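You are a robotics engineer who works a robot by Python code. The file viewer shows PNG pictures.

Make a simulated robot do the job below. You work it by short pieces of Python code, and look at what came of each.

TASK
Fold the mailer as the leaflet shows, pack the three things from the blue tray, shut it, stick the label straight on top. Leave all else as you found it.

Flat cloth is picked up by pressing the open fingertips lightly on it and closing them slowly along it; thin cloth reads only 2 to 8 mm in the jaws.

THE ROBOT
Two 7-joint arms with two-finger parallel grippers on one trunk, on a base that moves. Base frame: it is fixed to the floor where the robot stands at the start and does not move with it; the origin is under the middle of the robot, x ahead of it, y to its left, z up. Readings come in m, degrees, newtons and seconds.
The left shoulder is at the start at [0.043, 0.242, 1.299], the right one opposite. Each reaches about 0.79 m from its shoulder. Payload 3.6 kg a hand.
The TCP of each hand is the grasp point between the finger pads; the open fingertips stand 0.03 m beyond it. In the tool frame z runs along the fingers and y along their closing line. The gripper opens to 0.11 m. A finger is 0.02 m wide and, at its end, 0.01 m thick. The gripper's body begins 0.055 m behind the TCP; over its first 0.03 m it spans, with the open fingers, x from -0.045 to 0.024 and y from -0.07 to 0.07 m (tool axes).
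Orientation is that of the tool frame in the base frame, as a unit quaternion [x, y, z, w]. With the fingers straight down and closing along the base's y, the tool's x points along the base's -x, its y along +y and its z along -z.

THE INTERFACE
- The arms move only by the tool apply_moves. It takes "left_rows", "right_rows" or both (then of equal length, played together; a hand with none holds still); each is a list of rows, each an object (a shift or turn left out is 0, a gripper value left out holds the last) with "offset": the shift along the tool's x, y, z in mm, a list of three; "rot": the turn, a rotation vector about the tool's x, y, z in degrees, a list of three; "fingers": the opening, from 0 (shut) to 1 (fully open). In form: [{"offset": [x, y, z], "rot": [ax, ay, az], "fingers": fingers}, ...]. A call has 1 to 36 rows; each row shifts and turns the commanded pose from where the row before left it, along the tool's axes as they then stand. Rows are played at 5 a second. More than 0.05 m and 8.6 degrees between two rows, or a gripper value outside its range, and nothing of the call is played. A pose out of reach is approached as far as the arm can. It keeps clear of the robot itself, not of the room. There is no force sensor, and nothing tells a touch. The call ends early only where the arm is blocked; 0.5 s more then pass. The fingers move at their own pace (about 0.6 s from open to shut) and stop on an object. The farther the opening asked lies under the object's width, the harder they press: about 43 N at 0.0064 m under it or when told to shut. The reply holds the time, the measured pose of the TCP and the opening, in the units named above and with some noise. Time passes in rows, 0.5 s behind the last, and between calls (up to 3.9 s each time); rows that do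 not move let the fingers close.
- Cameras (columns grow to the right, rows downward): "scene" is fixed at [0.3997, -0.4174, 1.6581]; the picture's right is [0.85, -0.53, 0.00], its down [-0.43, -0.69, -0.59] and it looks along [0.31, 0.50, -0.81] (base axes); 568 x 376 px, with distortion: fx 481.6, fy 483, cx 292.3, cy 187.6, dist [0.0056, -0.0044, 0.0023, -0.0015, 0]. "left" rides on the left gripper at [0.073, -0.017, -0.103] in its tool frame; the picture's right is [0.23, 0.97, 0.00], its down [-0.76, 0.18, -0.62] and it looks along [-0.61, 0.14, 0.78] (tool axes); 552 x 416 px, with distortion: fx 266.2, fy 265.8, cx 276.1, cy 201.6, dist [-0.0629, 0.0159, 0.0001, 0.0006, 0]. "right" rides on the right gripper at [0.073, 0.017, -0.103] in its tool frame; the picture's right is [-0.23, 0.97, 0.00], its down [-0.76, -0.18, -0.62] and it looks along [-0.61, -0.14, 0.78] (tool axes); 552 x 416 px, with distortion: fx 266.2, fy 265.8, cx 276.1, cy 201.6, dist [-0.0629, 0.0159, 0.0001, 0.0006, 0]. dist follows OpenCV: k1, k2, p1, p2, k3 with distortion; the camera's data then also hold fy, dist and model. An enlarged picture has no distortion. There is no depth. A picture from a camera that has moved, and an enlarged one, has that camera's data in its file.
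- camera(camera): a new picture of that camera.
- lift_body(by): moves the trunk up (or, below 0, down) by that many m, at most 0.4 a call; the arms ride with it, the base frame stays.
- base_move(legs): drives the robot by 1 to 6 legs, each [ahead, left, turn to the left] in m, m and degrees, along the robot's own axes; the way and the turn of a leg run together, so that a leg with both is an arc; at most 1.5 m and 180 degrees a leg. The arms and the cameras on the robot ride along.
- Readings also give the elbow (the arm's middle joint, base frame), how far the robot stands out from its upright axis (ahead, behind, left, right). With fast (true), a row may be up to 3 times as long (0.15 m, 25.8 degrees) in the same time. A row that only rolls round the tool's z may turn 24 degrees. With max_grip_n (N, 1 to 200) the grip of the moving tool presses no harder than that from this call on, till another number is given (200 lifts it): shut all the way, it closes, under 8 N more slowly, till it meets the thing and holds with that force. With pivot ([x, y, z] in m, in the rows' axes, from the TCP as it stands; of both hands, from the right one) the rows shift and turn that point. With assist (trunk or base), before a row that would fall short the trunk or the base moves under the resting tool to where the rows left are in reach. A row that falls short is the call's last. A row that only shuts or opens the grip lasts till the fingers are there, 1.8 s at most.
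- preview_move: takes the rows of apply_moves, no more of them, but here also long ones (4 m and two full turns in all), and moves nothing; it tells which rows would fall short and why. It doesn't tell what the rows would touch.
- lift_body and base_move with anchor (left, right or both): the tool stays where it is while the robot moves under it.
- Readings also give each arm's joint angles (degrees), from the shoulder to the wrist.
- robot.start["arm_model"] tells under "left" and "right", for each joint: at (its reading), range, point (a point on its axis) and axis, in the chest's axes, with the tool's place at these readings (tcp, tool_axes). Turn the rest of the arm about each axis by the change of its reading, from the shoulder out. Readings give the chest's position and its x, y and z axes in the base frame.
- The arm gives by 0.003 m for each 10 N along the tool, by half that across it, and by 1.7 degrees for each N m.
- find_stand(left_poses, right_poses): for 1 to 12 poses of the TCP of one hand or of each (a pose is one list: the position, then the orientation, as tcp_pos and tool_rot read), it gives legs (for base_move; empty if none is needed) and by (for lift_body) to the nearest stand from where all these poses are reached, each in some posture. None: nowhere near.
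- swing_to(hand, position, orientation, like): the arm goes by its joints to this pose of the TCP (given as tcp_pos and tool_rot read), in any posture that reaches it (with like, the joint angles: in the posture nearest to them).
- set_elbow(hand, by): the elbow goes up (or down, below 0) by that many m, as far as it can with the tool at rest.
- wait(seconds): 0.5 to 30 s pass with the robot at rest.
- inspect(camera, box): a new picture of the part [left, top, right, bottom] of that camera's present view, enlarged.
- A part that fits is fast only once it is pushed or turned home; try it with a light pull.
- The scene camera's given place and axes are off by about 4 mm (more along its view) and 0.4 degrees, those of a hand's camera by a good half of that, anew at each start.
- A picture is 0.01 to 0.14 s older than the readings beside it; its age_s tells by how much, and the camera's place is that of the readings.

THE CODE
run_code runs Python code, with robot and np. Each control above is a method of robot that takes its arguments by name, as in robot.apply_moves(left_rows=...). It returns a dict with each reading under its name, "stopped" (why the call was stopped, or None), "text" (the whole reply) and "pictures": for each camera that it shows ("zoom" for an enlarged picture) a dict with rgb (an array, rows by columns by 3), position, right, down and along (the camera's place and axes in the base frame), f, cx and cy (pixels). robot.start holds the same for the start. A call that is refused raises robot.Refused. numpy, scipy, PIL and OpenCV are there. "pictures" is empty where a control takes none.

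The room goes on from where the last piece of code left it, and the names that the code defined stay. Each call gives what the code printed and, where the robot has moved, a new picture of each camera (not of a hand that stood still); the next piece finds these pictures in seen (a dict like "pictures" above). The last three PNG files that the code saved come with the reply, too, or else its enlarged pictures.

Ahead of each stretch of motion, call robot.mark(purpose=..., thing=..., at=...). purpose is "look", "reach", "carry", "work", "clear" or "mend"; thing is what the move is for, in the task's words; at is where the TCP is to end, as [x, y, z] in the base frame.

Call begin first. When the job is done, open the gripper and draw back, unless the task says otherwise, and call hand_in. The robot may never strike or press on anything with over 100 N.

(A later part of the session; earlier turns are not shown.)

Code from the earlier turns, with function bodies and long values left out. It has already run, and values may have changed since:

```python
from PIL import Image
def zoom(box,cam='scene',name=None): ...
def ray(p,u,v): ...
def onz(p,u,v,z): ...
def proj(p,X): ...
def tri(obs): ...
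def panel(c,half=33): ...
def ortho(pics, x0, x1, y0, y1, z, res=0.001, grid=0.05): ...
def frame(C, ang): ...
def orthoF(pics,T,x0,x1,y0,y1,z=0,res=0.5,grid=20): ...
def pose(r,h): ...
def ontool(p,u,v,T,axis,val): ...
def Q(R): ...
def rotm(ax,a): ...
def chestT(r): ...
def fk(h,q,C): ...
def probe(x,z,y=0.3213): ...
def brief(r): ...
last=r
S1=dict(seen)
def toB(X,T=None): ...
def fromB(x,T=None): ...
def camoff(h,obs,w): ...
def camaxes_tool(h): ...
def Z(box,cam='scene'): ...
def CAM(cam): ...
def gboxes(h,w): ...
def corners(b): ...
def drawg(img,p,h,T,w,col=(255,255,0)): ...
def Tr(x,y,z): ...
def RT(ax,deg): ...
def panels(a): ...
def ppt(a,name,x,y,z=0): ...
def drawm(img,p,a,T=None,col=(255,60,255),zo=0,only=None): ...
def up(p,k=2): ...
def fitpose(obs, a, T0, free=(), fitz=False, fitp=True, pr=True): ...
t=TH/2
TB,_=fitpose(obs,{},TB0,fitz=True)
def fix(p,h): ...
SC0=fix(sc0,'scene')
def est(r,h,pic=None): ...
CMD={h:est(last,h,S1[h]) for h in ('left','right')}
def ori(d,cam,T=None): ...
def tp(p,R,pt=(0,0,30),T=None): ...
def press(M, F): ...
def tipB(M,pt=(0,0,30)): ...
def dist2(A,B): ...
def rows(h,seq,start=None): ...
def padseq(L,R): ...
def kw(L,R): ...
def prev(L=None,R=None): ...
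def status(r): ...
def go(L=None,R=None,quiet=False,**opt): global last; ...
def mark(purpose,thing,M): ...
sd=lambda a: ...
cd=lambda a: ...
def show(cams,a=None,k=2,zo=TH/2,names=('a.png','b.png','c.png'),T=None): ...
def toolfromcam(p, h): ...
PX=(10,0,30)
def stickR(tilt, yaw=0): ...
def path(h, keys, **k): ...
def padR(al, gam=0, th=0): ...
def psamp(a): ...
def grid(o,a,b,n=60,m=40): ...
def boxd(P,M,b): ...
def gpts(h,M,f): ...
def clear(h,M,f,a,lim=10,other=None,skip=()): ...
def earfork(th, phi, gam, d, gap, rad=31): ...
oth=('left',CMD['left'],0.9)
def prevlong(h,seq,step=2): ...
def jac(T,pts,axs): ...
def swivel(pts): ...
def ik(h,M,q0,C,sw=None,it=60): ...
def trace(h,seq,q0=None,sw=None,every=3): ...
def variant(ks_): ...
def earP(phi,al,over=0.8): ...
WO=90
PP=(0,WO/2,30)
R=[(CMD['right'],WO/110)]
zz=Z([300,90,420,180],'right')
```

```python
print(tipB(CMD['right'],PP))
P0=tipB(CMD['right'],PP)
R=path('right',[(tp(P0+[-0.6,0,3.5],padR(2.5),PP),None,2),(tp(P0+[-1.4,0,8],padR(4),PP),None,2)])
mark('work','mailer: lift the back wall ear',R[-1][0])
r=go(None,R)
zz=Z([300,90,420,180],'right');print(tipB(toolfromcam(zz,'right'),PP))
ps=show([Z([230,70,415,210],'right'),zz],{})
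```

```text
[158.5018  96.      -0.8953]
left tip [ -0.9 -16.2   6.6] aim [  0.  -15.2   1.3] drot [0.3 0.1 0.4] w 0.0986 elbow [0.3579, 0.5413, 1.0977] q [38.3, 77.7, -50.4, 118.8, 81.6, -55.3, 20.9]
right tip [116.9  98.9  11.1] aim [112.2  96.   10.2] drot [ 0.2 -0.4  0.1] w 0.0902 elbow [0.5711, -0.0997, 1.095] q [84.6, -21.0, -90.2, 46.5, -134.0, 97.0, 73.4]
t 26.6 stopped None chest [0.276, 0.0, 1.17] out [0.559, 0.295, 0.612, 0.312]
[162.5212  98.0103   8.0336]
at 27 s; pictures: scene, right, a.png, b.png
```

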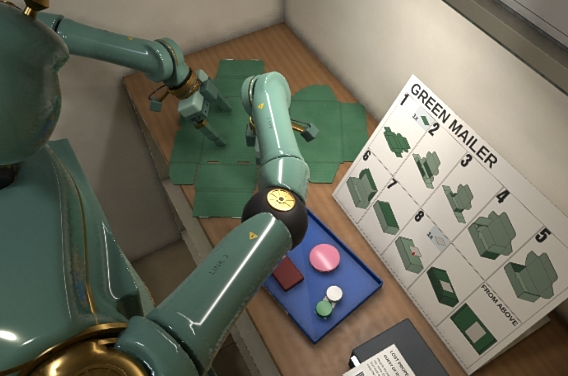

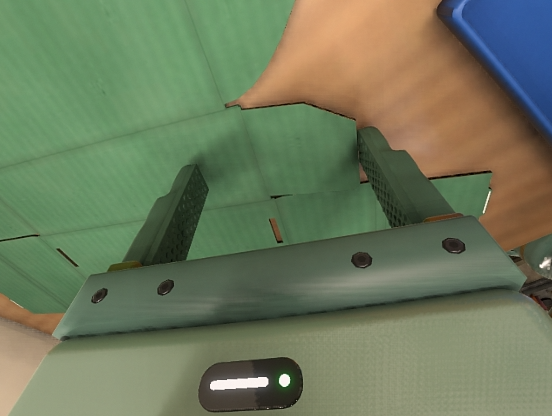

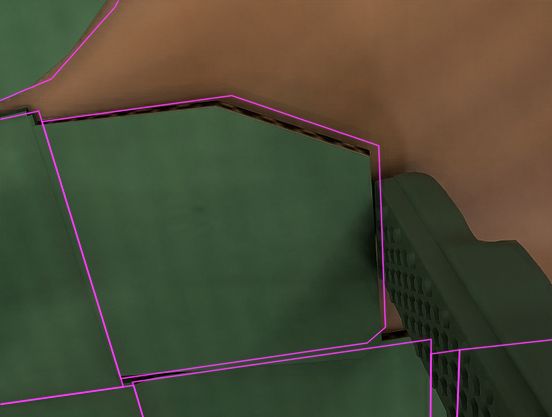

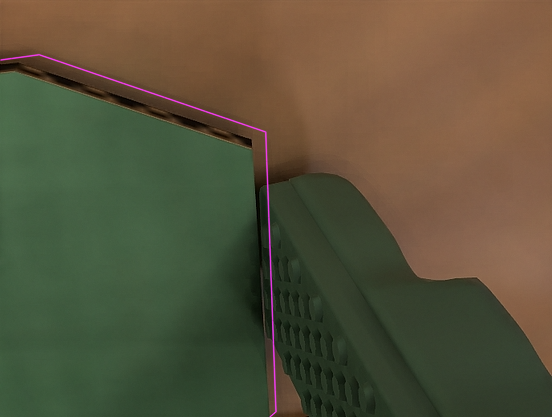

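```python
def earP(phi,al,over,d=60): return tp([102.5+d*cd(phi)-over,96,d*sd(phi)-1],padR(al),PP)
ks=[(earP(16,11,5),None,1),(earP(24,19,5.5),None,1),(earP(32,27,6),None,1),(earP(38,35,6),None,1),(earP(40,43,2,47),None,1),(earP(40,48,-1,33),None,1)]
R=path('right',ks)
print(clear('right',R[-1][0],WO/110,{'ebR':42},other=oth))
r=go(None,R)
zz=Z([200,50,450,240],'right');print(tipB(toolfromcam(zz,'right'),PP))
sc=Z([160,50,390,230]);ps=show([zz,sc],{'ebR':42})
```

```text
{'tip+|ebR': 0.6, 'fin+|ebR': 0.6}
left tip [  0.9 -18.1   7.5] aim [  0.  -15.2   1.3] drot [-0.1  0.  -0.2] w 0.0986 elbow [0.3579, 0.5413, 1.0977] q [38.4, 77.7, -50.5, 118.6, 82.4, -55.6, 20.0]
right tip [110.1  97.1  54.8] aim [98.7 96.  53.7] drot [ 0.2 -2.5 -0.1] w 0.091 elbow [0.5782, -0.2445, 1.031] q [72.6, 5.8, -84.3, 94.5, -160.6, 66.3, 109.9]
t 28.2 stopped None chest [0.2751, -0.0004, 1.1709] out [0.521, 0.295, 0.611, 0.31]
[141.9029  96.8207  21.8422]
at 28 s; pictures: scene, right, a.png, b.png
```

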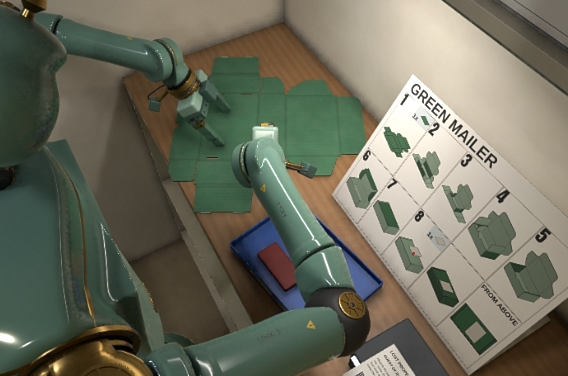

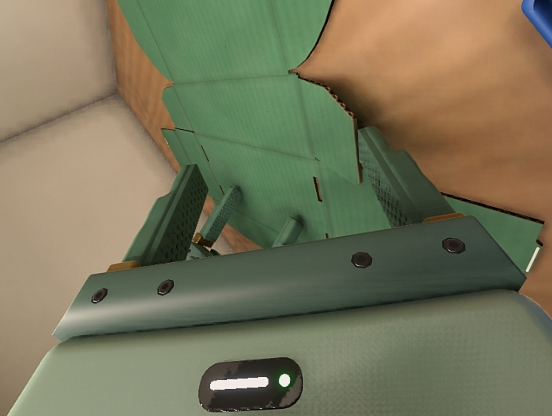

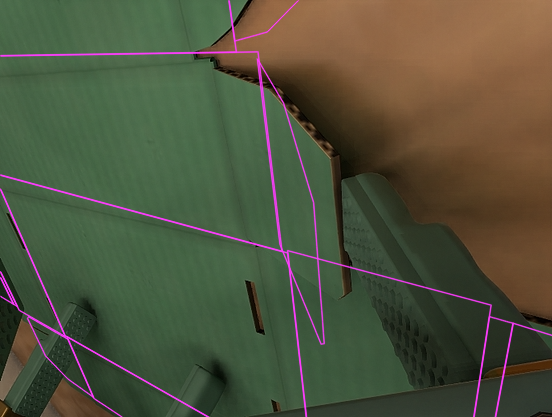

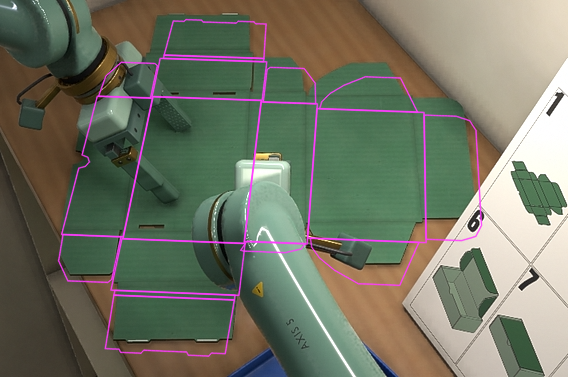

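```python
sc=Z([160,50,390,230]);scu=up(sc)
pr_=up(CAM('right'));pl=up(CAM('left'))
Image.fromarray(scu['rgb']).save('a.png');Image.fromarray(pr_['rgb']).save('b.png');Image.fromarray(pl['rgb']).save('c.png')
```

```text
at 28 s; pictures: a.png, b.png, c.png
```

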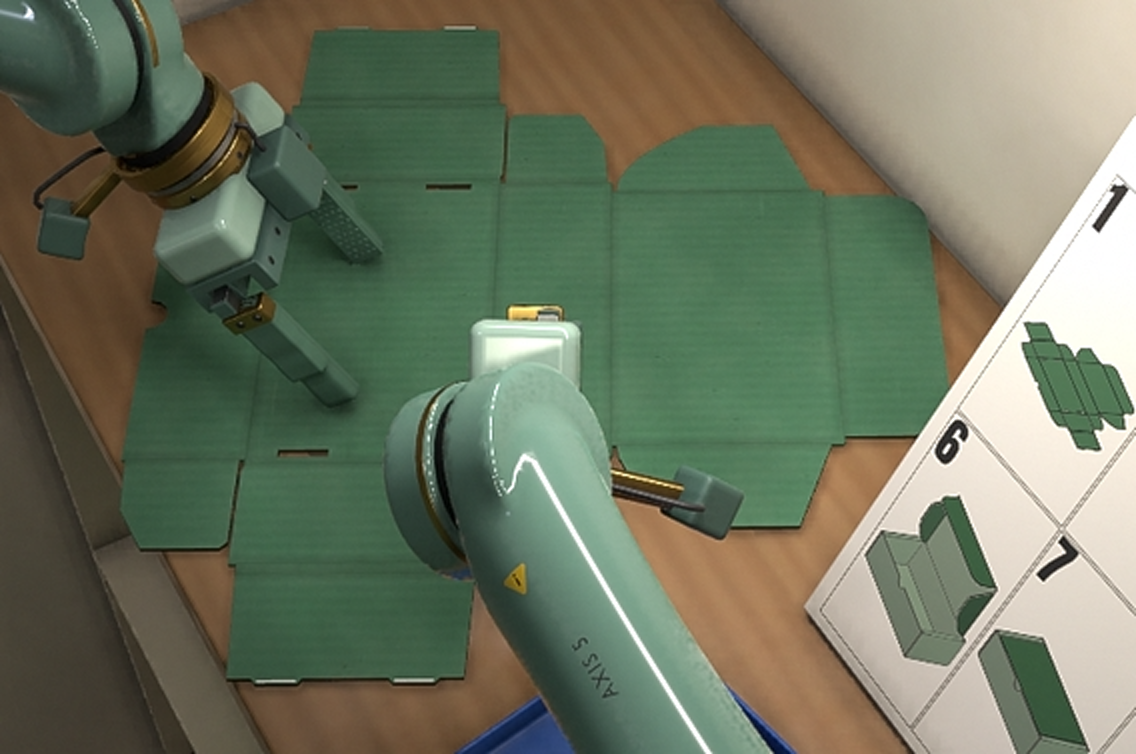

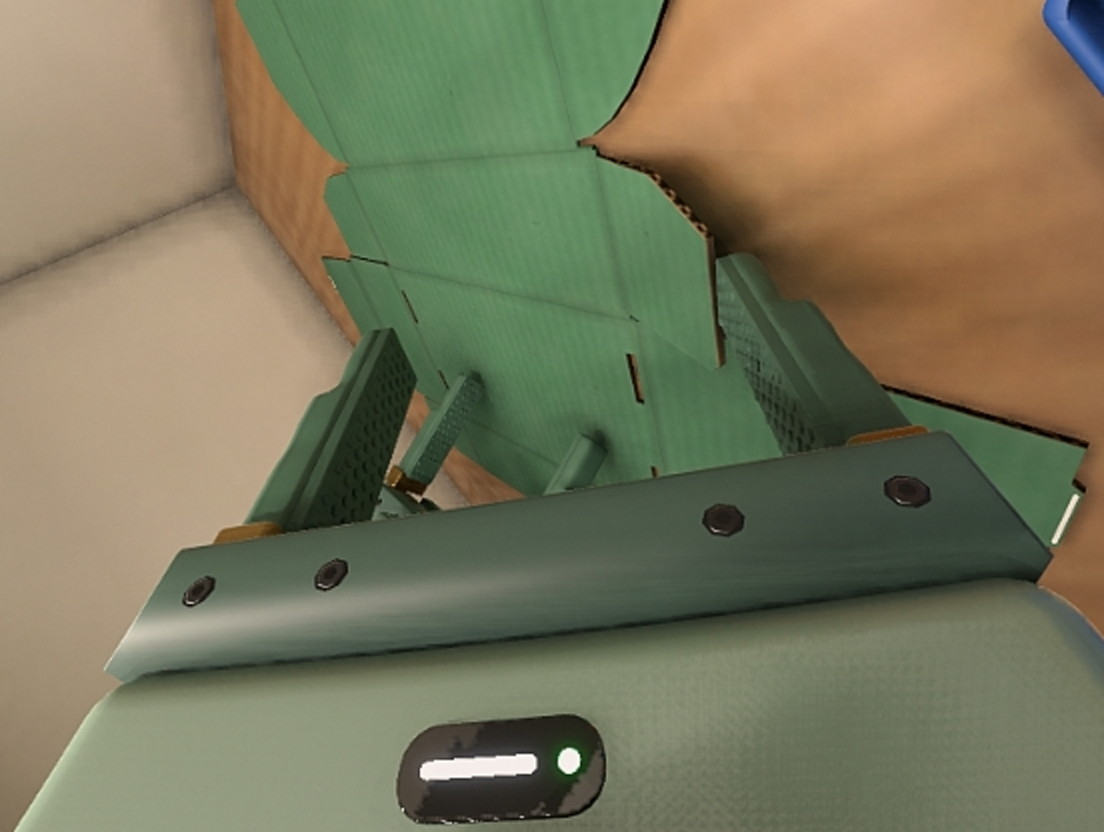

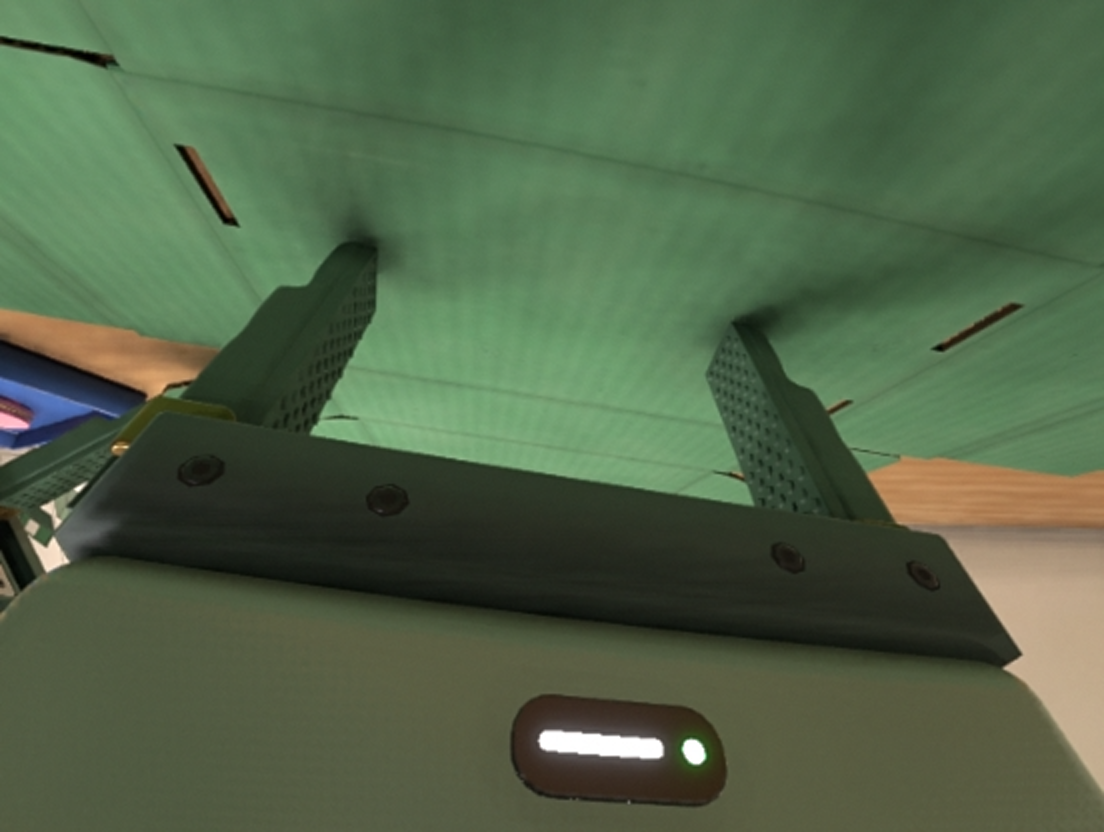

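```python
obs=[(scu,315,31,'iL',-64,-58.5,t),(scu,498,31,'iL',-64,58.5,t),(scu,227,678,'iR',64,-58.5,t),(scu,464,676,'iR',64,58.5,t),(scu,800,525,'dR',57,97,t),(scu,773,125,'dL',-57,97,t),(scu,139,547,'efR',60,-47,t),(scu,845,442,'lid',97,124.5,t)]
Ts,_=fitpose(obs,{},TB)
obs=[(pr_,580,145,'lid',97,0,t),(pr_,597,153,'ebR',0,64,t),(pr_,1085,448,'iR',64,58.5,t),(pr_,322,258,'iL',-64,58.5,t),(pr_,346,167,'lid',-97,0,t),(pr_,708,237,'ebR',60,47,t),(pr_,719,369,'ebR',60,4,t),(pr_,649,175,'ebR',35,61.5,t)]
Tn,aa=fitpose(obs,{'ebR':20},TB,free=['ebR'])
TBprev=TB.copy();TB=Tn
print(tipB(toolfromcam(pr_,'right'),PP),tipB(CMD['right'],PP),tipB(CMD['left'],PX))
```

```text
d [ 1.37 16.35  3.23  0.  ] C [0.6953 0.3314 0.8303] ang -31.45 {} res [-0.7 -0.9  0.7 -1.4 -0.6 -0.1  0.5  0.2 -0.3  1.4 -0.5 -0.5  0.9  0.7
  0.1  0.2]
d [ 1.29 14.01  3.    0.  ] C [0.6952 0.329  0.8303] ang -31.68 {'ebR': np.float64(21.2)} res [-1.9  0.9 -1.6 -0.2  1.8 -0.3 -3.1  0.4  0.7  0.8  0.   0.6  0.9  1.7
 -0.2 -1. ]
[159.3762  95.5185  21.8422] [146.2278  95.3858  20.212 ] [ 11.3523 -17.5398  -3.725 ]
at 28 s; pictures: none, as the robot has not moved
```

```python
def earP(phi,al,over,d=60): return tp([105+d*cd(phi)-over,95.5,d*sd(phi)],padR(al),PP)
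ks=[(earP(27,46,8),None,1),(earP(36,44,5),None,1),(earP(46,42,3.5),None,1),(earP(55,42,2.5),None,1),(earP(50,44,0,68),None,1),(earP(32,48,0,70),None,1),(earP(12,52,0,68),None,2)]
R=path('right',ks)
print(clear('right',R[-1][0],WO/110,{'ebR':30},other=oth))
mark('mend','mailer: free the ear and get under it',R[-1][0])
r=go(None,R)
zz=Z([200,50,450,240],'right');print(tipB(toolfromcam(zz,'right'),PP))
pr_=up(CAM('right'));ps=show([pr_],{'ebR':35})
```

```text
{'tip+|table': 6.3}
left tip [ 13.2 -11.7   7.4] aim [11.8 -8.9  1.3] drot [-0.1 -0.  -0.2] w 0.0986 elbow [0.3579, 0.5413, 1.0977] q [38.5, 78.0, -50.4, 119.3, 82.3, -55.8, 20.6]
right tip [149.1  96.9  50.2] aim [143.8  95.5  49.6] drot [ 0.4  0.3 -0.4] w 0.0895 elbow [0.5864, -0.282, 1.0521] q [78.3, 12.7, -95.5, 102.0, -164.7, 52.1, 127.6]
t 30.2 stopped None chest [0.2768, 0.0002, 1.1694] out [0.505, 0.295, 0.613, 0.335]
[176.2388  96.6473  14.0111]
at 30 s; pictures: scene, right, a.png
```

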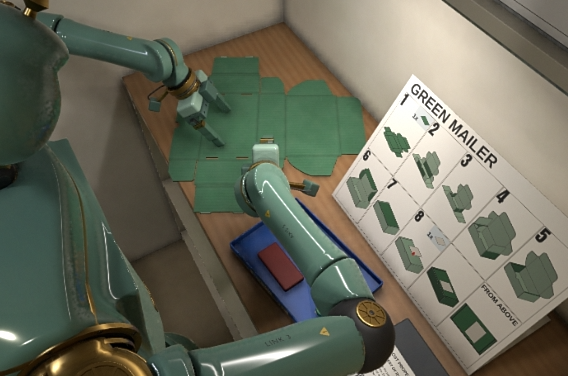

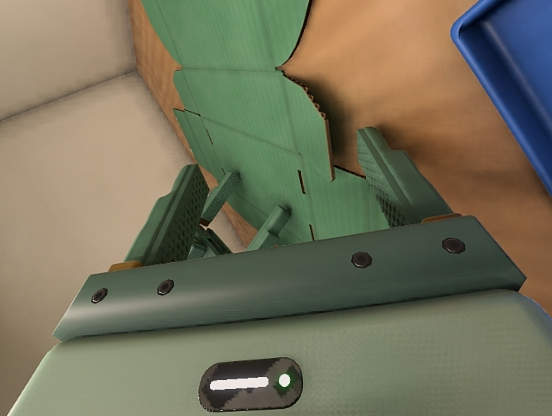

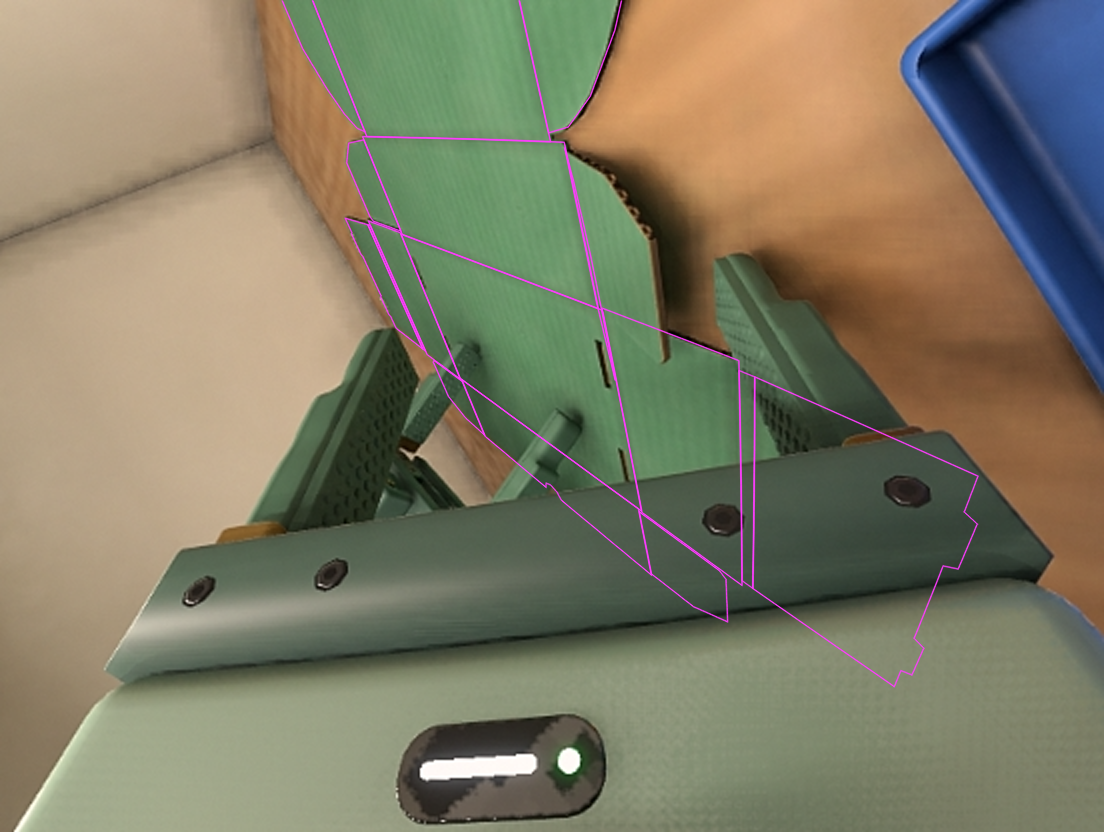

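```python
print(last['text'])
zz=Z([250,50,390,200],'right');Image.fromarray(up(zz)['rgb']).save('a.png')
obs=[(pr_,552,136,'lid',97,0,t),(pr_,566,147,'ebR',0,64,t),(pr_,346,218,'iL',-64,58.5,t),(pr_,366,134,'lid',-97,0,t),(pr_,650,238,'ebR',60,47,t),(pr_,662,360,'ebR',60,4,t),(pr_,606,171,'ebR',35,61.5,t)]
Tn,aa=fitpose(obs,{'ebR':20},TB,free=['ebR'])
```

```text
clock: 30.2
left_tcp_pos: [0.666, 0.3323, 0.8636]
left_tool_rot: [0.289, 0.922, -0.077, 0.246]
left_width: 0.0986
left_joint angles: [38.5, 78.0, -50.4, 119.3, 82.3, -55.8, 20.6]
left_elbow: [0.3579, 0.5413, 1.0977]
right_tcp_pos: [0.6868, 0.131, 0.8991]
right_tool_rot: [0.863, -0.247, 0.125, -0.423]
right_width: 0.0895
right_joint angles: [78.3, 12.7, -95.5, 102.0, -164.7, 52.1, 127.6]
right_elbow: [0.5864, -0.282, 1.0521]
right joints allow a turn about the tool's z of: [60.0, -300.0]
trunk travel left (down, up): [-0.283, 0.48]
robot x, y, heading: [0.2188, 0.0022, 0.2]
stands out: [0.505, 0.295, 0.613, 0.335]
chest position: [0.2768, 0.0002, 1.1694]
chest axes: [[0.9867, 0.0001, -0.1623], [-0.0001, 1.0, 0.0004], [0.1623, -0.0004, 0.9867]]
d [ 0.22 -1.47  0.22  0.  ] C [0.6954 0.3276 0.8303] ang -31.46 {'ebR': np.float64(19.5)} res [-0.6  0.5 -0.4 -1.2 -0.9 -0.1  0.2  0.7 -0.3 -0.1  1.1  1.9 -0.4 -0.9]
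at 30 s; pictures: a.png
```

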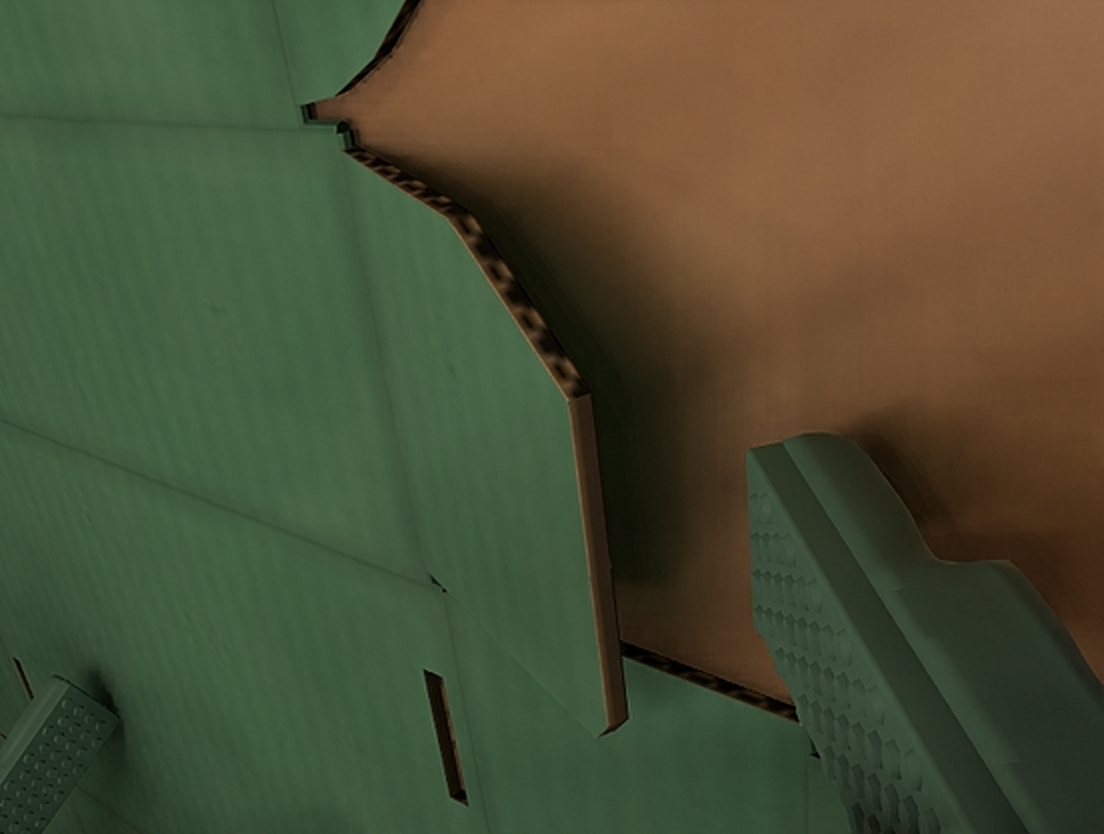

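```python
def resync(h):
    p=robot.camera(camera=h)['pictures'][h];CMD[h]=est(last,h,p)
resync('right');print(tipB(CMD['right'],PP))
def earL(th,phi,gam,d,gap,al=None,rad=31,off=1.5):
    # lower pad's tip edge under the right back ear, d from its hinge
    a={'back':th,'ebR':phi}
    return tp(ppt(a,'ebR',d,rad,-off),padR(90-phi if al is None else al,gam,th),(0,gap/2,30))
ks=[(tp([160,95.5,10.5],padR(58,8),PP),None,1),(tp([144,95.5,11],padR(60,13),PP),None,1),(earL(0,28,17,33,90,al=59),None,1),(earL(0,38,21,22,90,al=54),None,1),(earL(0,42,24,19,90,al=48),None,1)]
R=path('right',ks)
for (M,f),ph in zip(R,(19,20,29,38,42)): print(clear('right',M,f,{'ebR':ph},other=oth))
prev(None,R)
```

```text
[176.5066  96.8304  14.4059]
{'tip+|table': 1.3, 'tip+|ebR': 6.6}
{'tip+|table': 1.2, 'tip+|ebR': -0.6, 'fin+|ebR': 2.6}
{'tip+|table': 5.2, 'tip+|ebR': -0.0, 'fin+|ebR': -0.0}
{'tip+|table': 3.3, 'tip+|ebR': 0.3, 'fin+|ebR': 1.2}
{'tip+|table': 2.6, 'tip+|ebR': 0.3, 'fin+|ebR': 0.3}
right_rows 5 max step 17.1 10.3
right hand would fall short: row 5 (row 5: joint 3, 7 at its end (1 is at the shoulder); short by 0.003 m and 2.0 degrees; another posture of the arm reaches the last pose; with assist the robot looks for a place from which the rows are in reach)
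at 30 s; pictures: scene
```

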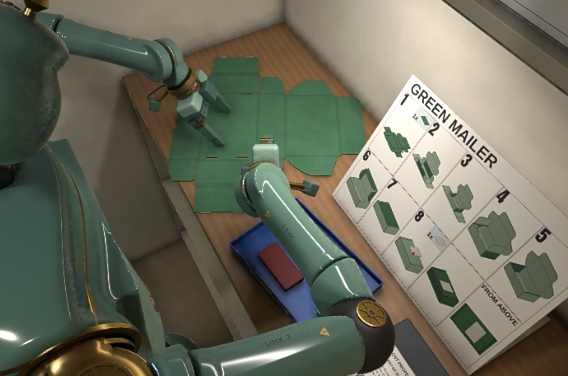

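```python
trace('right',R,every=1)
def mk(al,gams):
    ks=[(tp([161,95.5,11],padR(al,gams[0]),PP),None,1),(tp([147,95.5,11.5],padR(al,gams[1]),PP),None,1),(earL(0,28,gams[2],36,90,al=al),None,1),(earL(0,38,gams[3],24,90,al=al-1),None,1),(earL(0,42,gams[4],19,90,al=48),None,1)]
    return path('right',ks)
rest=[earfork(*k)[:2] for k in [(0,42,20,20,8),(15,40,26,18,6),(30,30,33,12,6),(50,12,36,8,6),(70,-8,36,7,6),(90,-20,36,7,6),(118,-30,36,7,6)]]
for al,gams in ((52,(5,10,14,17,20)),(50,(4,8,12,16,20))):
    S=mk(al,gams);S2=S+path('right',rest,start=S[-1][0],w=8.5);print(len(S2));trace('right',S2,every=3)
    print(robot.preview_move(right_rows=rows('right',S2))['text'])
```

```text
0 [  76.   14.  -95.   96. -153.   33.  123.] sw -81 elb [ 0.58 -0.29  1.04]  
1 [  80.   12.  -99.   90. -138.   21.  119.] sw -86 elb [ 0.59 -0.28  1.06]  
2 [  90.    8. -111.   85. -115.    8.  114.] sw -101 elb [ 0.6  -0.26  1.11]  
3 [ 110.  -11. -143.   76. -101.  -22.  149.] sw -143 elb [ 0.6  -0.17  1.2 ]  
4 [ 113.  -19. -153.   68. -108.  -34.  175.] sw -157 elb [ 0.58 -0.13  1.21]  [3, 7]
26
0 [  80.   11.  -96.   96. -151.   42.  122.] sw -83 elb [ 0.59 -0.27  1.06]  
3 [  87.    5. -102.   78.  -99.   26.   88.] sw -93 elb [ 0.6  -0.24  1.09]  
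6 [  83.    7. -103.   77.  -90.   27.   76.] sw -92 elb [ 0.6  -0.25  1.07]  
9 [  90.    4. -110.   82. -105.   22.   83.] sw -101 elb [ 0.6  -0.24  1.11]  
12 [  90.    5. -112.   84. -121.   16.   81.] sw -102 elb [ 0.6  -0.24  1.1 ]  
15 [  89.    5. -113.   85. -134.   12.   75.] sw -102 elb [ 0.6  -0.24  1.1 ]  
18 [  91.    4. -117.   84. -141.    5.   68.] sw -107 elb [ 0.6  -0.24  1.11]  
21 [  99.   -0. -123.   85. -148.    8.   60.] sw -116 elb [ 0.61 -0.21  1.15]  
24 [ 108.   -9. -129.   88. -153.   19.   54.] sw -128 elb [ 0.6  -0.17  1.19]  
25 [ 111.  -13. -132.   89. -154.   22.   52.] sw -132 elb [ 0.59 -0.15  1.21]  
every row is in reach
26
0 [  81.   10.  -97.   95. -151.   45.  122.] sw -84 elb [ 0.59 -0.27  1.06]  
3 [  86.    4. -100.   78. -104.   30.   89.] sw -90 elb [ 0.6  -0.23  1.09]  
6 [  81.    7. -100.   77.  -94.   30.   76.] sw -88 elb [ 0.59 -0.25  1.07]  
9 [  87.    5. -106.   82. -108.   26.   80.] sw -96 elb [ 0.6  -0.24  1.09]  
12 [  88.    6. -109.   84. -120.   19.   76.] sw -98 elb [ 0.6  -0.24  1.09]  
15 [  88.    6. -111.   85. -131.   13.   70.] sw -100 elb [ 0.6  -0.25  1.09]  
18 [  91.    4. -116.   84. -137.    5.   63.] sw -106 elb [ 0.6  -0.24  1.11]  
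21 [  98.   -0. -122.   85. -144.    8.   55.] sw -115 elb [ 0.61 -0.22  1.14]  
24 [ 107.   -8. -128.   88. -150.   20.   49.] sw -125 elb [ 0.6  -0.17  1.19]  
25 [ 109.  -12. -130.   89. -151.   23.   47.] sw -129 elb [ 0.6  -0.16  1.2 ]  
every row is in reach
at 30 s; pictures: scene
```

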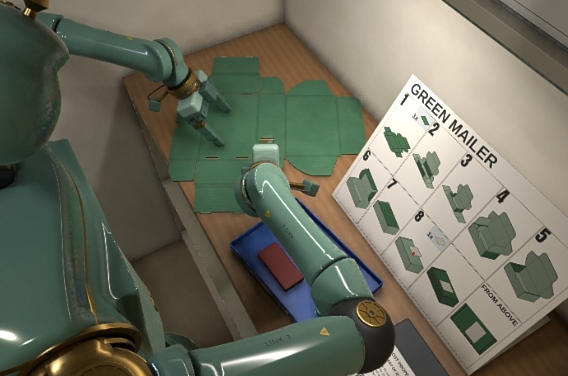

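```python
S=mk(52,(5,10,14,17,20))
mark('work','mailer: finger under the back wall ear',S[-1][0])
r=go(None,S)
pr_=up(CAM('right'));print(tipB(toolfromcam(pr_,'right'),PP),tipB(CMD['right'],PP));ps=show([pr_],{'ebR':42})
```

```text
left tip [ 13.2 -11.6   7.7] aim [11.8 -8.9  1.3] drot [-0.1  0.  -0.1] w 0.0986 elbow [0.3529, 0.544, 1.1004] q [38.4, 77.8, -50.5, 119.0, 82.1, -55.7, 20.5]
right tip [89.4 95.4 44.6] aim [90.  95.  46.2] drot [-0.5 -0.2 -0. ] w 0.0897 elbow [0.5982, -0.2231, 1.0822] q [83.8, 1.8, -97.5, 70.5, -88.4, 33.9, 70.6]
t 31.7 stopped None chest [0.2761, -0.0004, 1.1714] out [0.589, 0.295, 0.612, 0.299]
[118.6075  94.4738  11.3535] [120.1234  95.      12.7488]
at 32 s; pictures: scene, right, a.png
```

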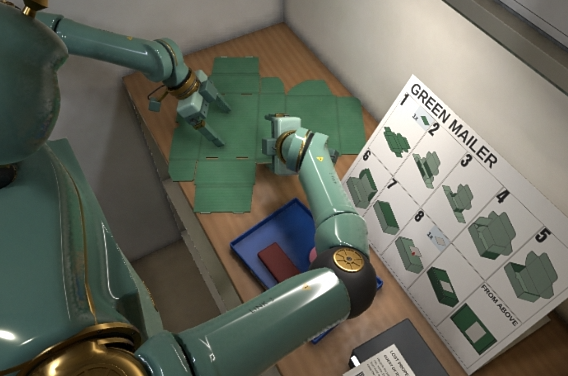

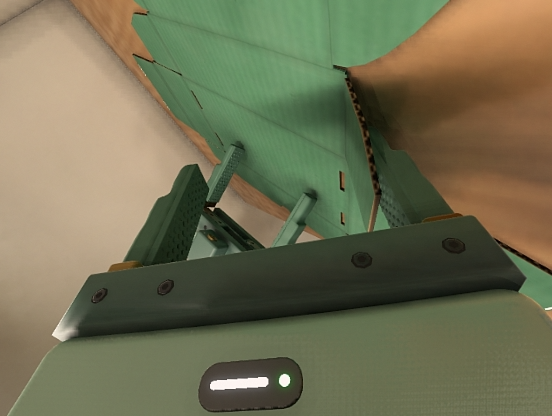

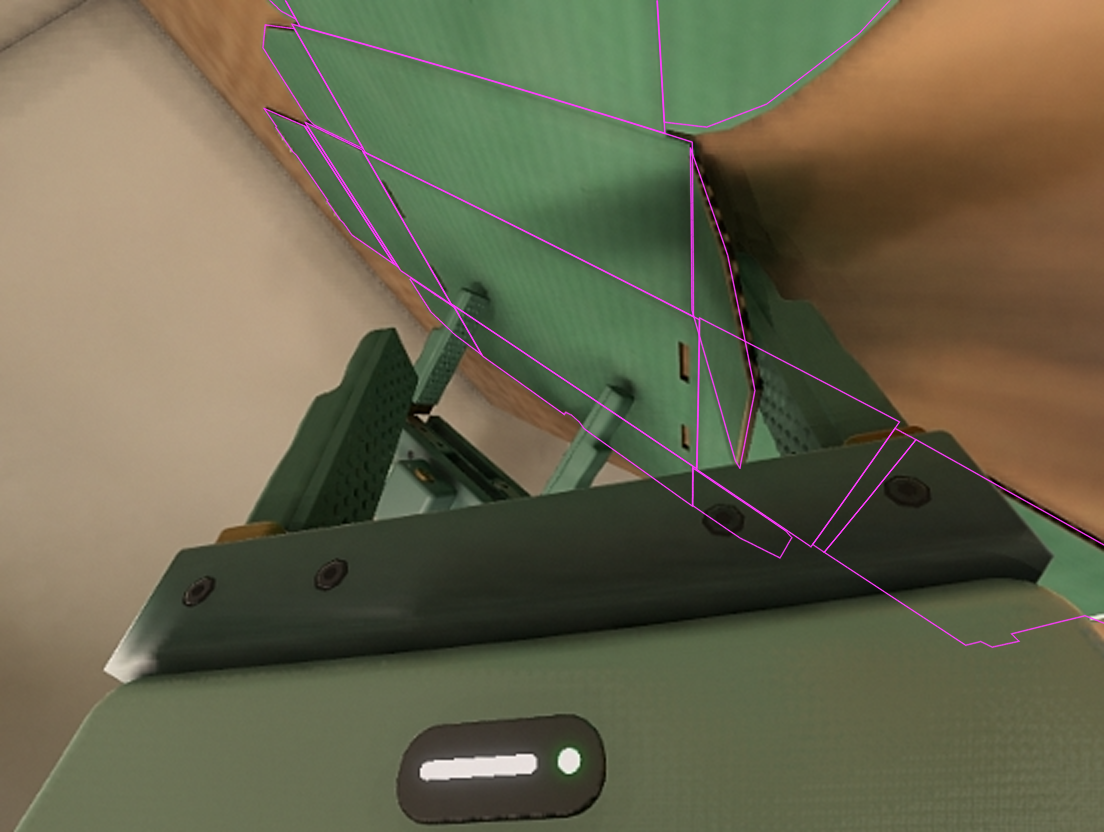

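```python
S=[]
for i in range(1,7):
    g=90-14*i;S.append((earL(0,42,20,19,g,al=48),(g+7)/110))
def ef(th,phi,gam,d): return (earL(th,phi,gam,d,6,off=1.8),6/110)
ks=[ef(4,42,21,19),ef(15,40,26,18),ef(30,30,33,13),ef(50,13,36,9)]
S2=path('right',ks,start=S[-1][0],w=7)
for k in [(0,42,20,19),(4,42,21,19),(15,40,26,18),(30,30,33,13),(50,13,36,9)]:
    M,f=ef(*k);print(k,{x:y for x,y in clear('right',M,f,{'back':k[0],'ebR':k[1]},lim=15,other=oth).items() if not x.endswith(('ebR','back'))})
prev(None,S+S2)
```

```text
(0, 42, 20, 19) {'tip+|table': 2.8, 'tip-|table': 14.7, 'rail|tray': 5.9, 'body|tray': 7.7}
(4, 42, 21, 19) {'tip+|table': 5.5, 'rail|tray': 10.6, 'body|tray': 12.9}
(15, 40, 26, 18) {'tip+|table': 11.2}
(30, 30, 33, 13) {'tip+|table': 11.6}
(50, 13, 36, 9) {'tip+|table': 13.5, 'cam|dR': 11.9}
right_rows 16 max step 7.0 6.4
every row is in reach
at 32 s; pictures: scene
```

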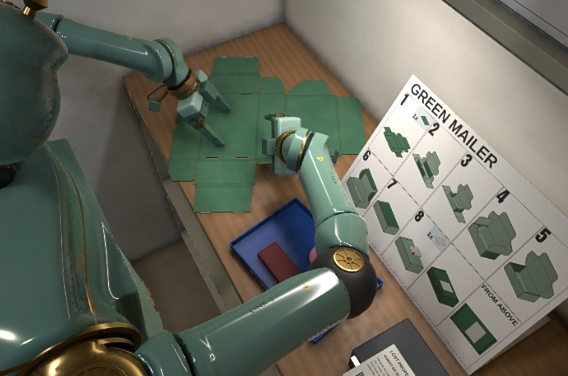

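```python
X,e=tri([(fix(S1['right'],'right'),312,166),(SC0,230.5,244)]);print(X,e)
S=[]
for i in range(1,7):
    g=90-14*i;S.append((earL(0.6*max(0,i-2),42+0.4*i,20,19,g,al=48-0.5*i),(g+7)/110))
ks=[ef(7,44,22,19),ef(17,40,26,18),ef(30,30,33,13),ef(50,13,36,9)]
S2=path('right',ks,start=S[-1][0],w=7)
print(clear('right',S[-1][0],0.1,{'back':2.4,'ebR':44.4},lim=15))
if X[2]<0.857:
    mark('work','mailer: fold up the back wall',S2[-1][0])
    r=go(None,S+S2)
    A={'back':50,'ebR':13}
    ps=show(['right',up(Z([160,30,390,230])),'left'])
```

```text
[0.544  0.0415 0.8363] [0.0032312401984101904, 0.0032312401984101874]
{'tip+|table': 3.8, 'tip+|back': 15.0, 'tip+|ebR': 2.6, 'fin+|ebR': 2.4, 'tip-|ebR': 5.9, 'fin-|ebR': 6.1, 'rail|tray': 14.3}
left tip [10.3 -9.8  7. ] aim [11.8 -8.9  1.3] drot [0.  0.1 0.2] w 0.0981 elbow [0.3529, 0.544, 1.1004] q [38.5, 77.9, -50.3, 119.0, 82.0, -55.6, 20.8]
right tip [112.1  85.9  24. ] aim [113.5  81.5  27. ] drot [-0.4 -0.6 -0.6] w 0.0081 elbow [0.6005, -0.2472, 1.092] q [87.2, 5.8, -109.5, 84.5, -130.5, 17.8, 74.7]
t 35.6 stopped None chest [0.2776, 0.0007, 1.1692] out [0.554, 0.295, 0.612, 0.313]
at 36 s; pictures: scene, right, a.png, b.png, c.png
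```

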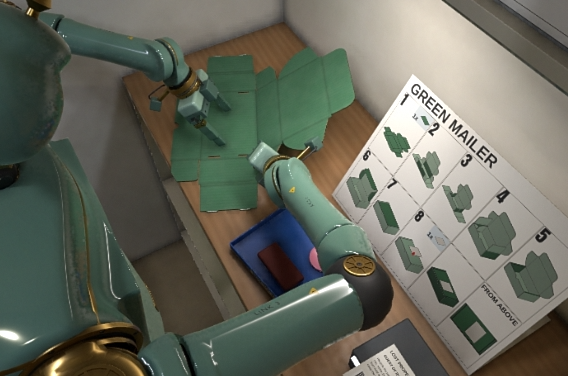

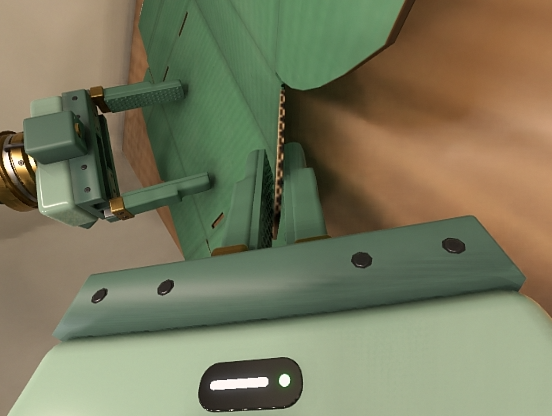

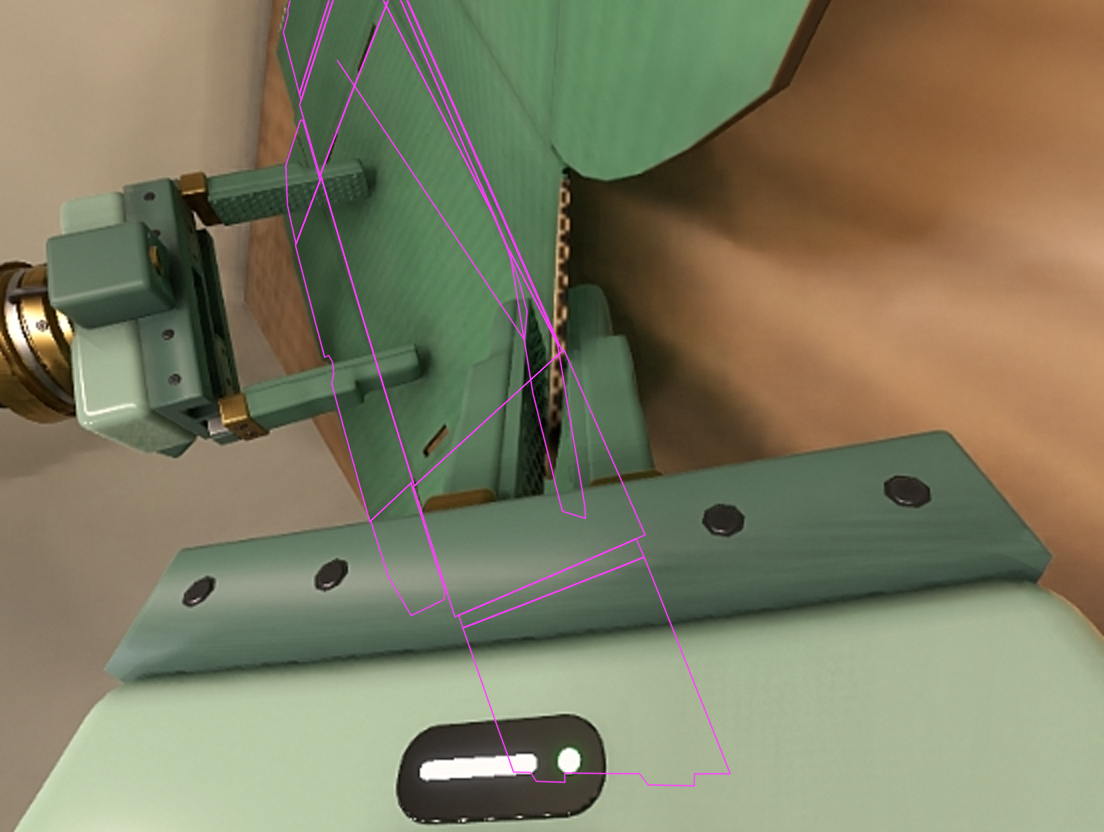

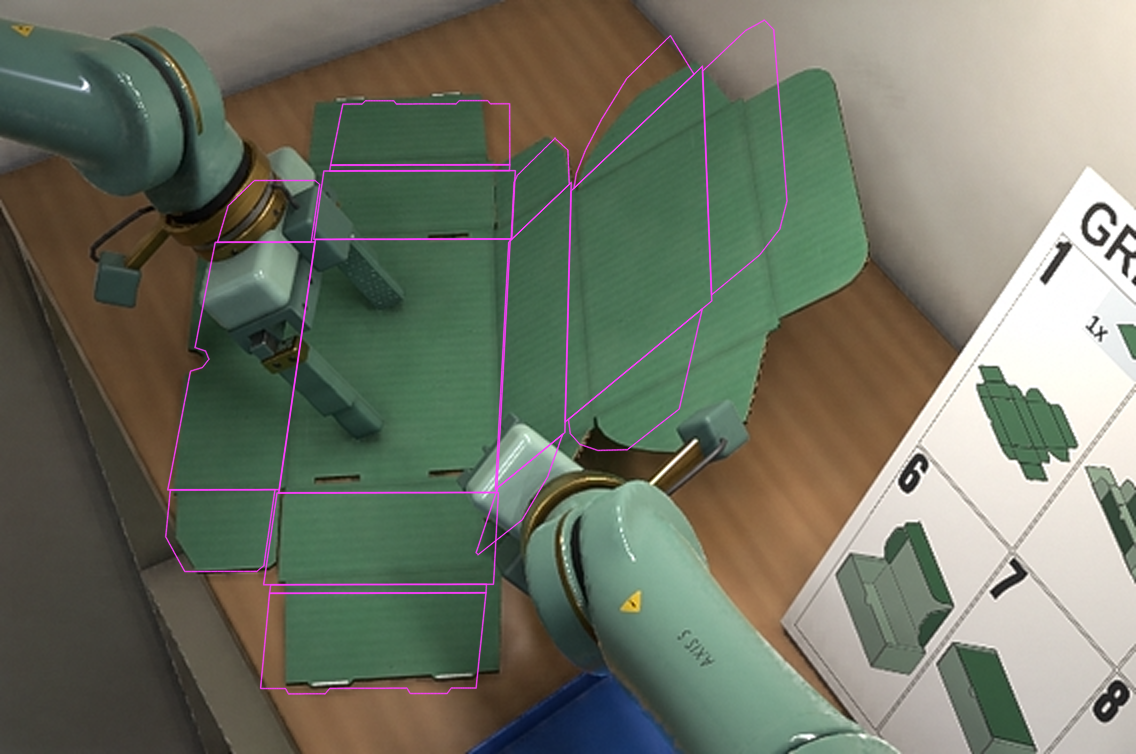

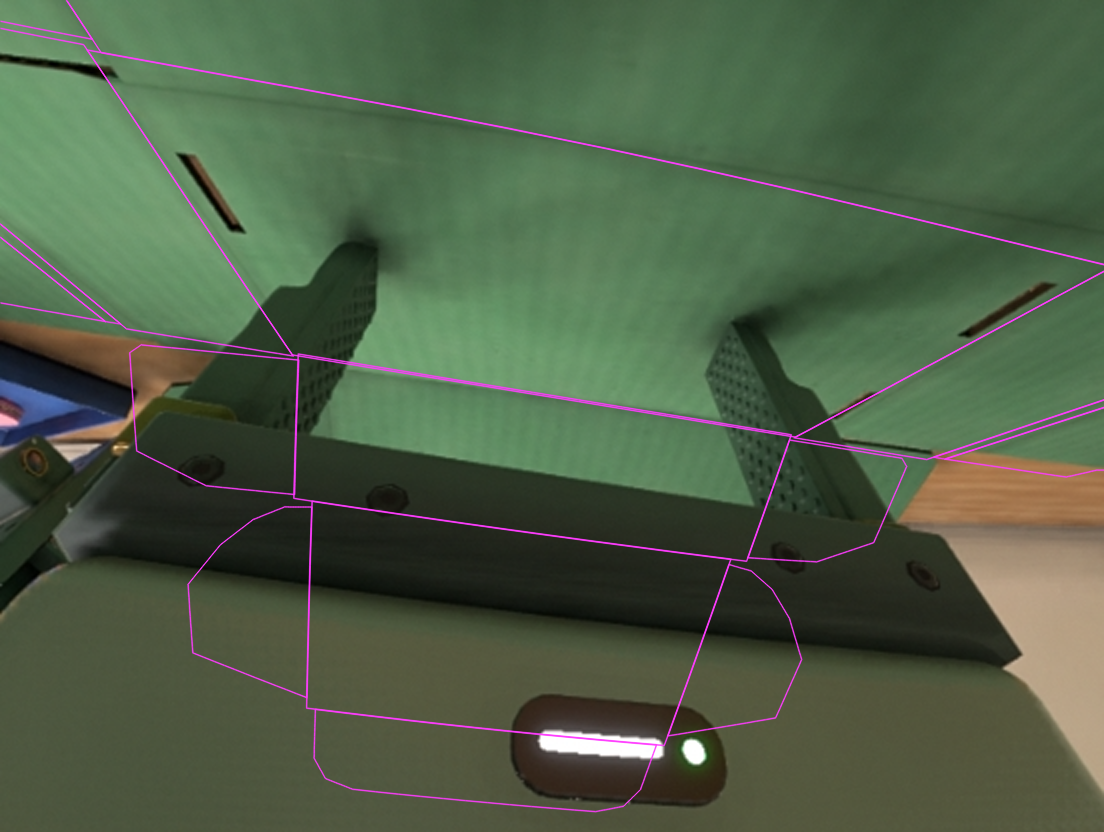

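```python
pr_,scu,pl=ps
Image.fromarray(scu['rgb']).save('a.png')
obs=[(scu,315,102,'iL',-64,-58.5,t),(scu,481,95,'iL',-64,58.5,t),(scu,286,683,'iR',64,-58.5,t),(scu,499,669,'iR',64,58.5,t),(scu,187,569,'efR',60,-47,t),
(scu,745,99,'lid',-97,124.5,t),(scu,779,325,'lid',97,124.5,t),(scu,595,419,'lid',97,0,t),(scu,690,68,'dL',-57,97,t),(scu,867,255,'tuck',70.5,59,t),(pr_,556,158,'lid',97,0,t)]
Tn,aa=fitpose(obs,{'back':40},TB,free=['back','lid','tuck'])
print(np.round(tipB(toolfromcam(pr_,'right')),1))
```

```text
d [-0.83  7.89  3.67  0.  ] C [0.6944 0.3369 0.8303] ang -28.01 {'back': np.float64(32.3), 'lid': np.float64(1.2), 'tuck': np.float64(-5.9)} res [-1.  -0.2 -0.5 -0.3 -2.8  0.2 -1.6  1.3  4.3  1.5 -2.4  1.  -1.1  1.7
 -2.1  0.9  3.3 -2.7  1.5 -0.9  0.1 -3.1]
[111.5  86.2  25. ]
at 36 s; pictures: a.png
```

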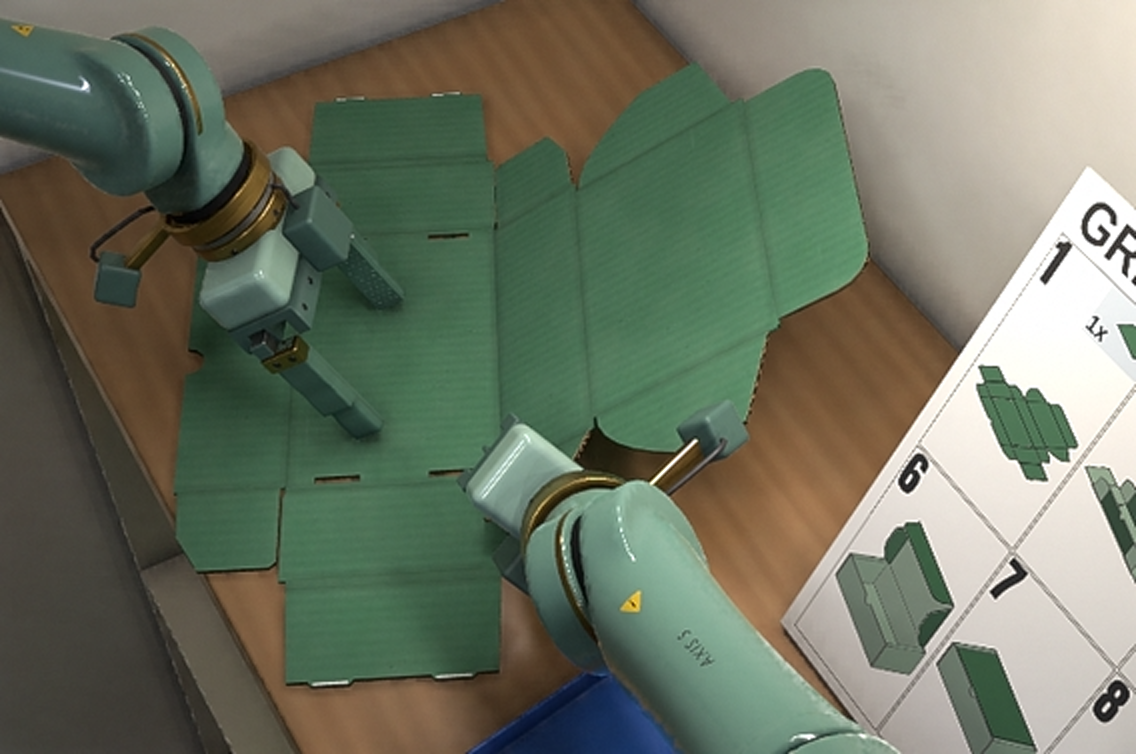

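```python
TB=Tn
zz=up(Z([200,60,400,260],'right'))
E=toolfromcam(pr_,'right')
def boxM(M):
    N=np.linalg.inv(TB)@M;N[:3,3]*=1000;return N
def baseM(N):
    N=N.copy();N[:3,3]/=1000;return TB@N
for ph in (10,20,25,30):
    X=np.linalg.inv(panels({'back':32.3,'ebR':ph})['ebR'][0])@boxM(E)@Tr(0,0,30)
    print(ph,X[:3,3].round(1),'z',X[:3,2].round(2),'y',X[:3,1].round(2))
Image.fromarray(drawm(zz['rgb'].copy(),zz,{'back':32.3,'ebR':23},zo=t,only=['ebR','back','dR','base'])).save('a.png');Image.fromarray(zz['rgb']).save('b.png')
```

```text
10 [19.8 29.1  6.5] z [-0.85 -0.46 -0.24] y [ 0.12  0.27 -0.95]
20 [20.6 29.1  3. ] z [-0.88 -0.46 -0.09] y [-0.04  0.27 -0.96]
25 [20.8 29.1  1.2] z [-0.89 -0.46 -0.01] y [-0.13  0.27 -0.95]
30 [20.8 29.1 -0.7] z [-0.89 -0.46  0.06] y [-0.21  0.27 -0.94]
at 36 s; pictures: a.png, b.png
```

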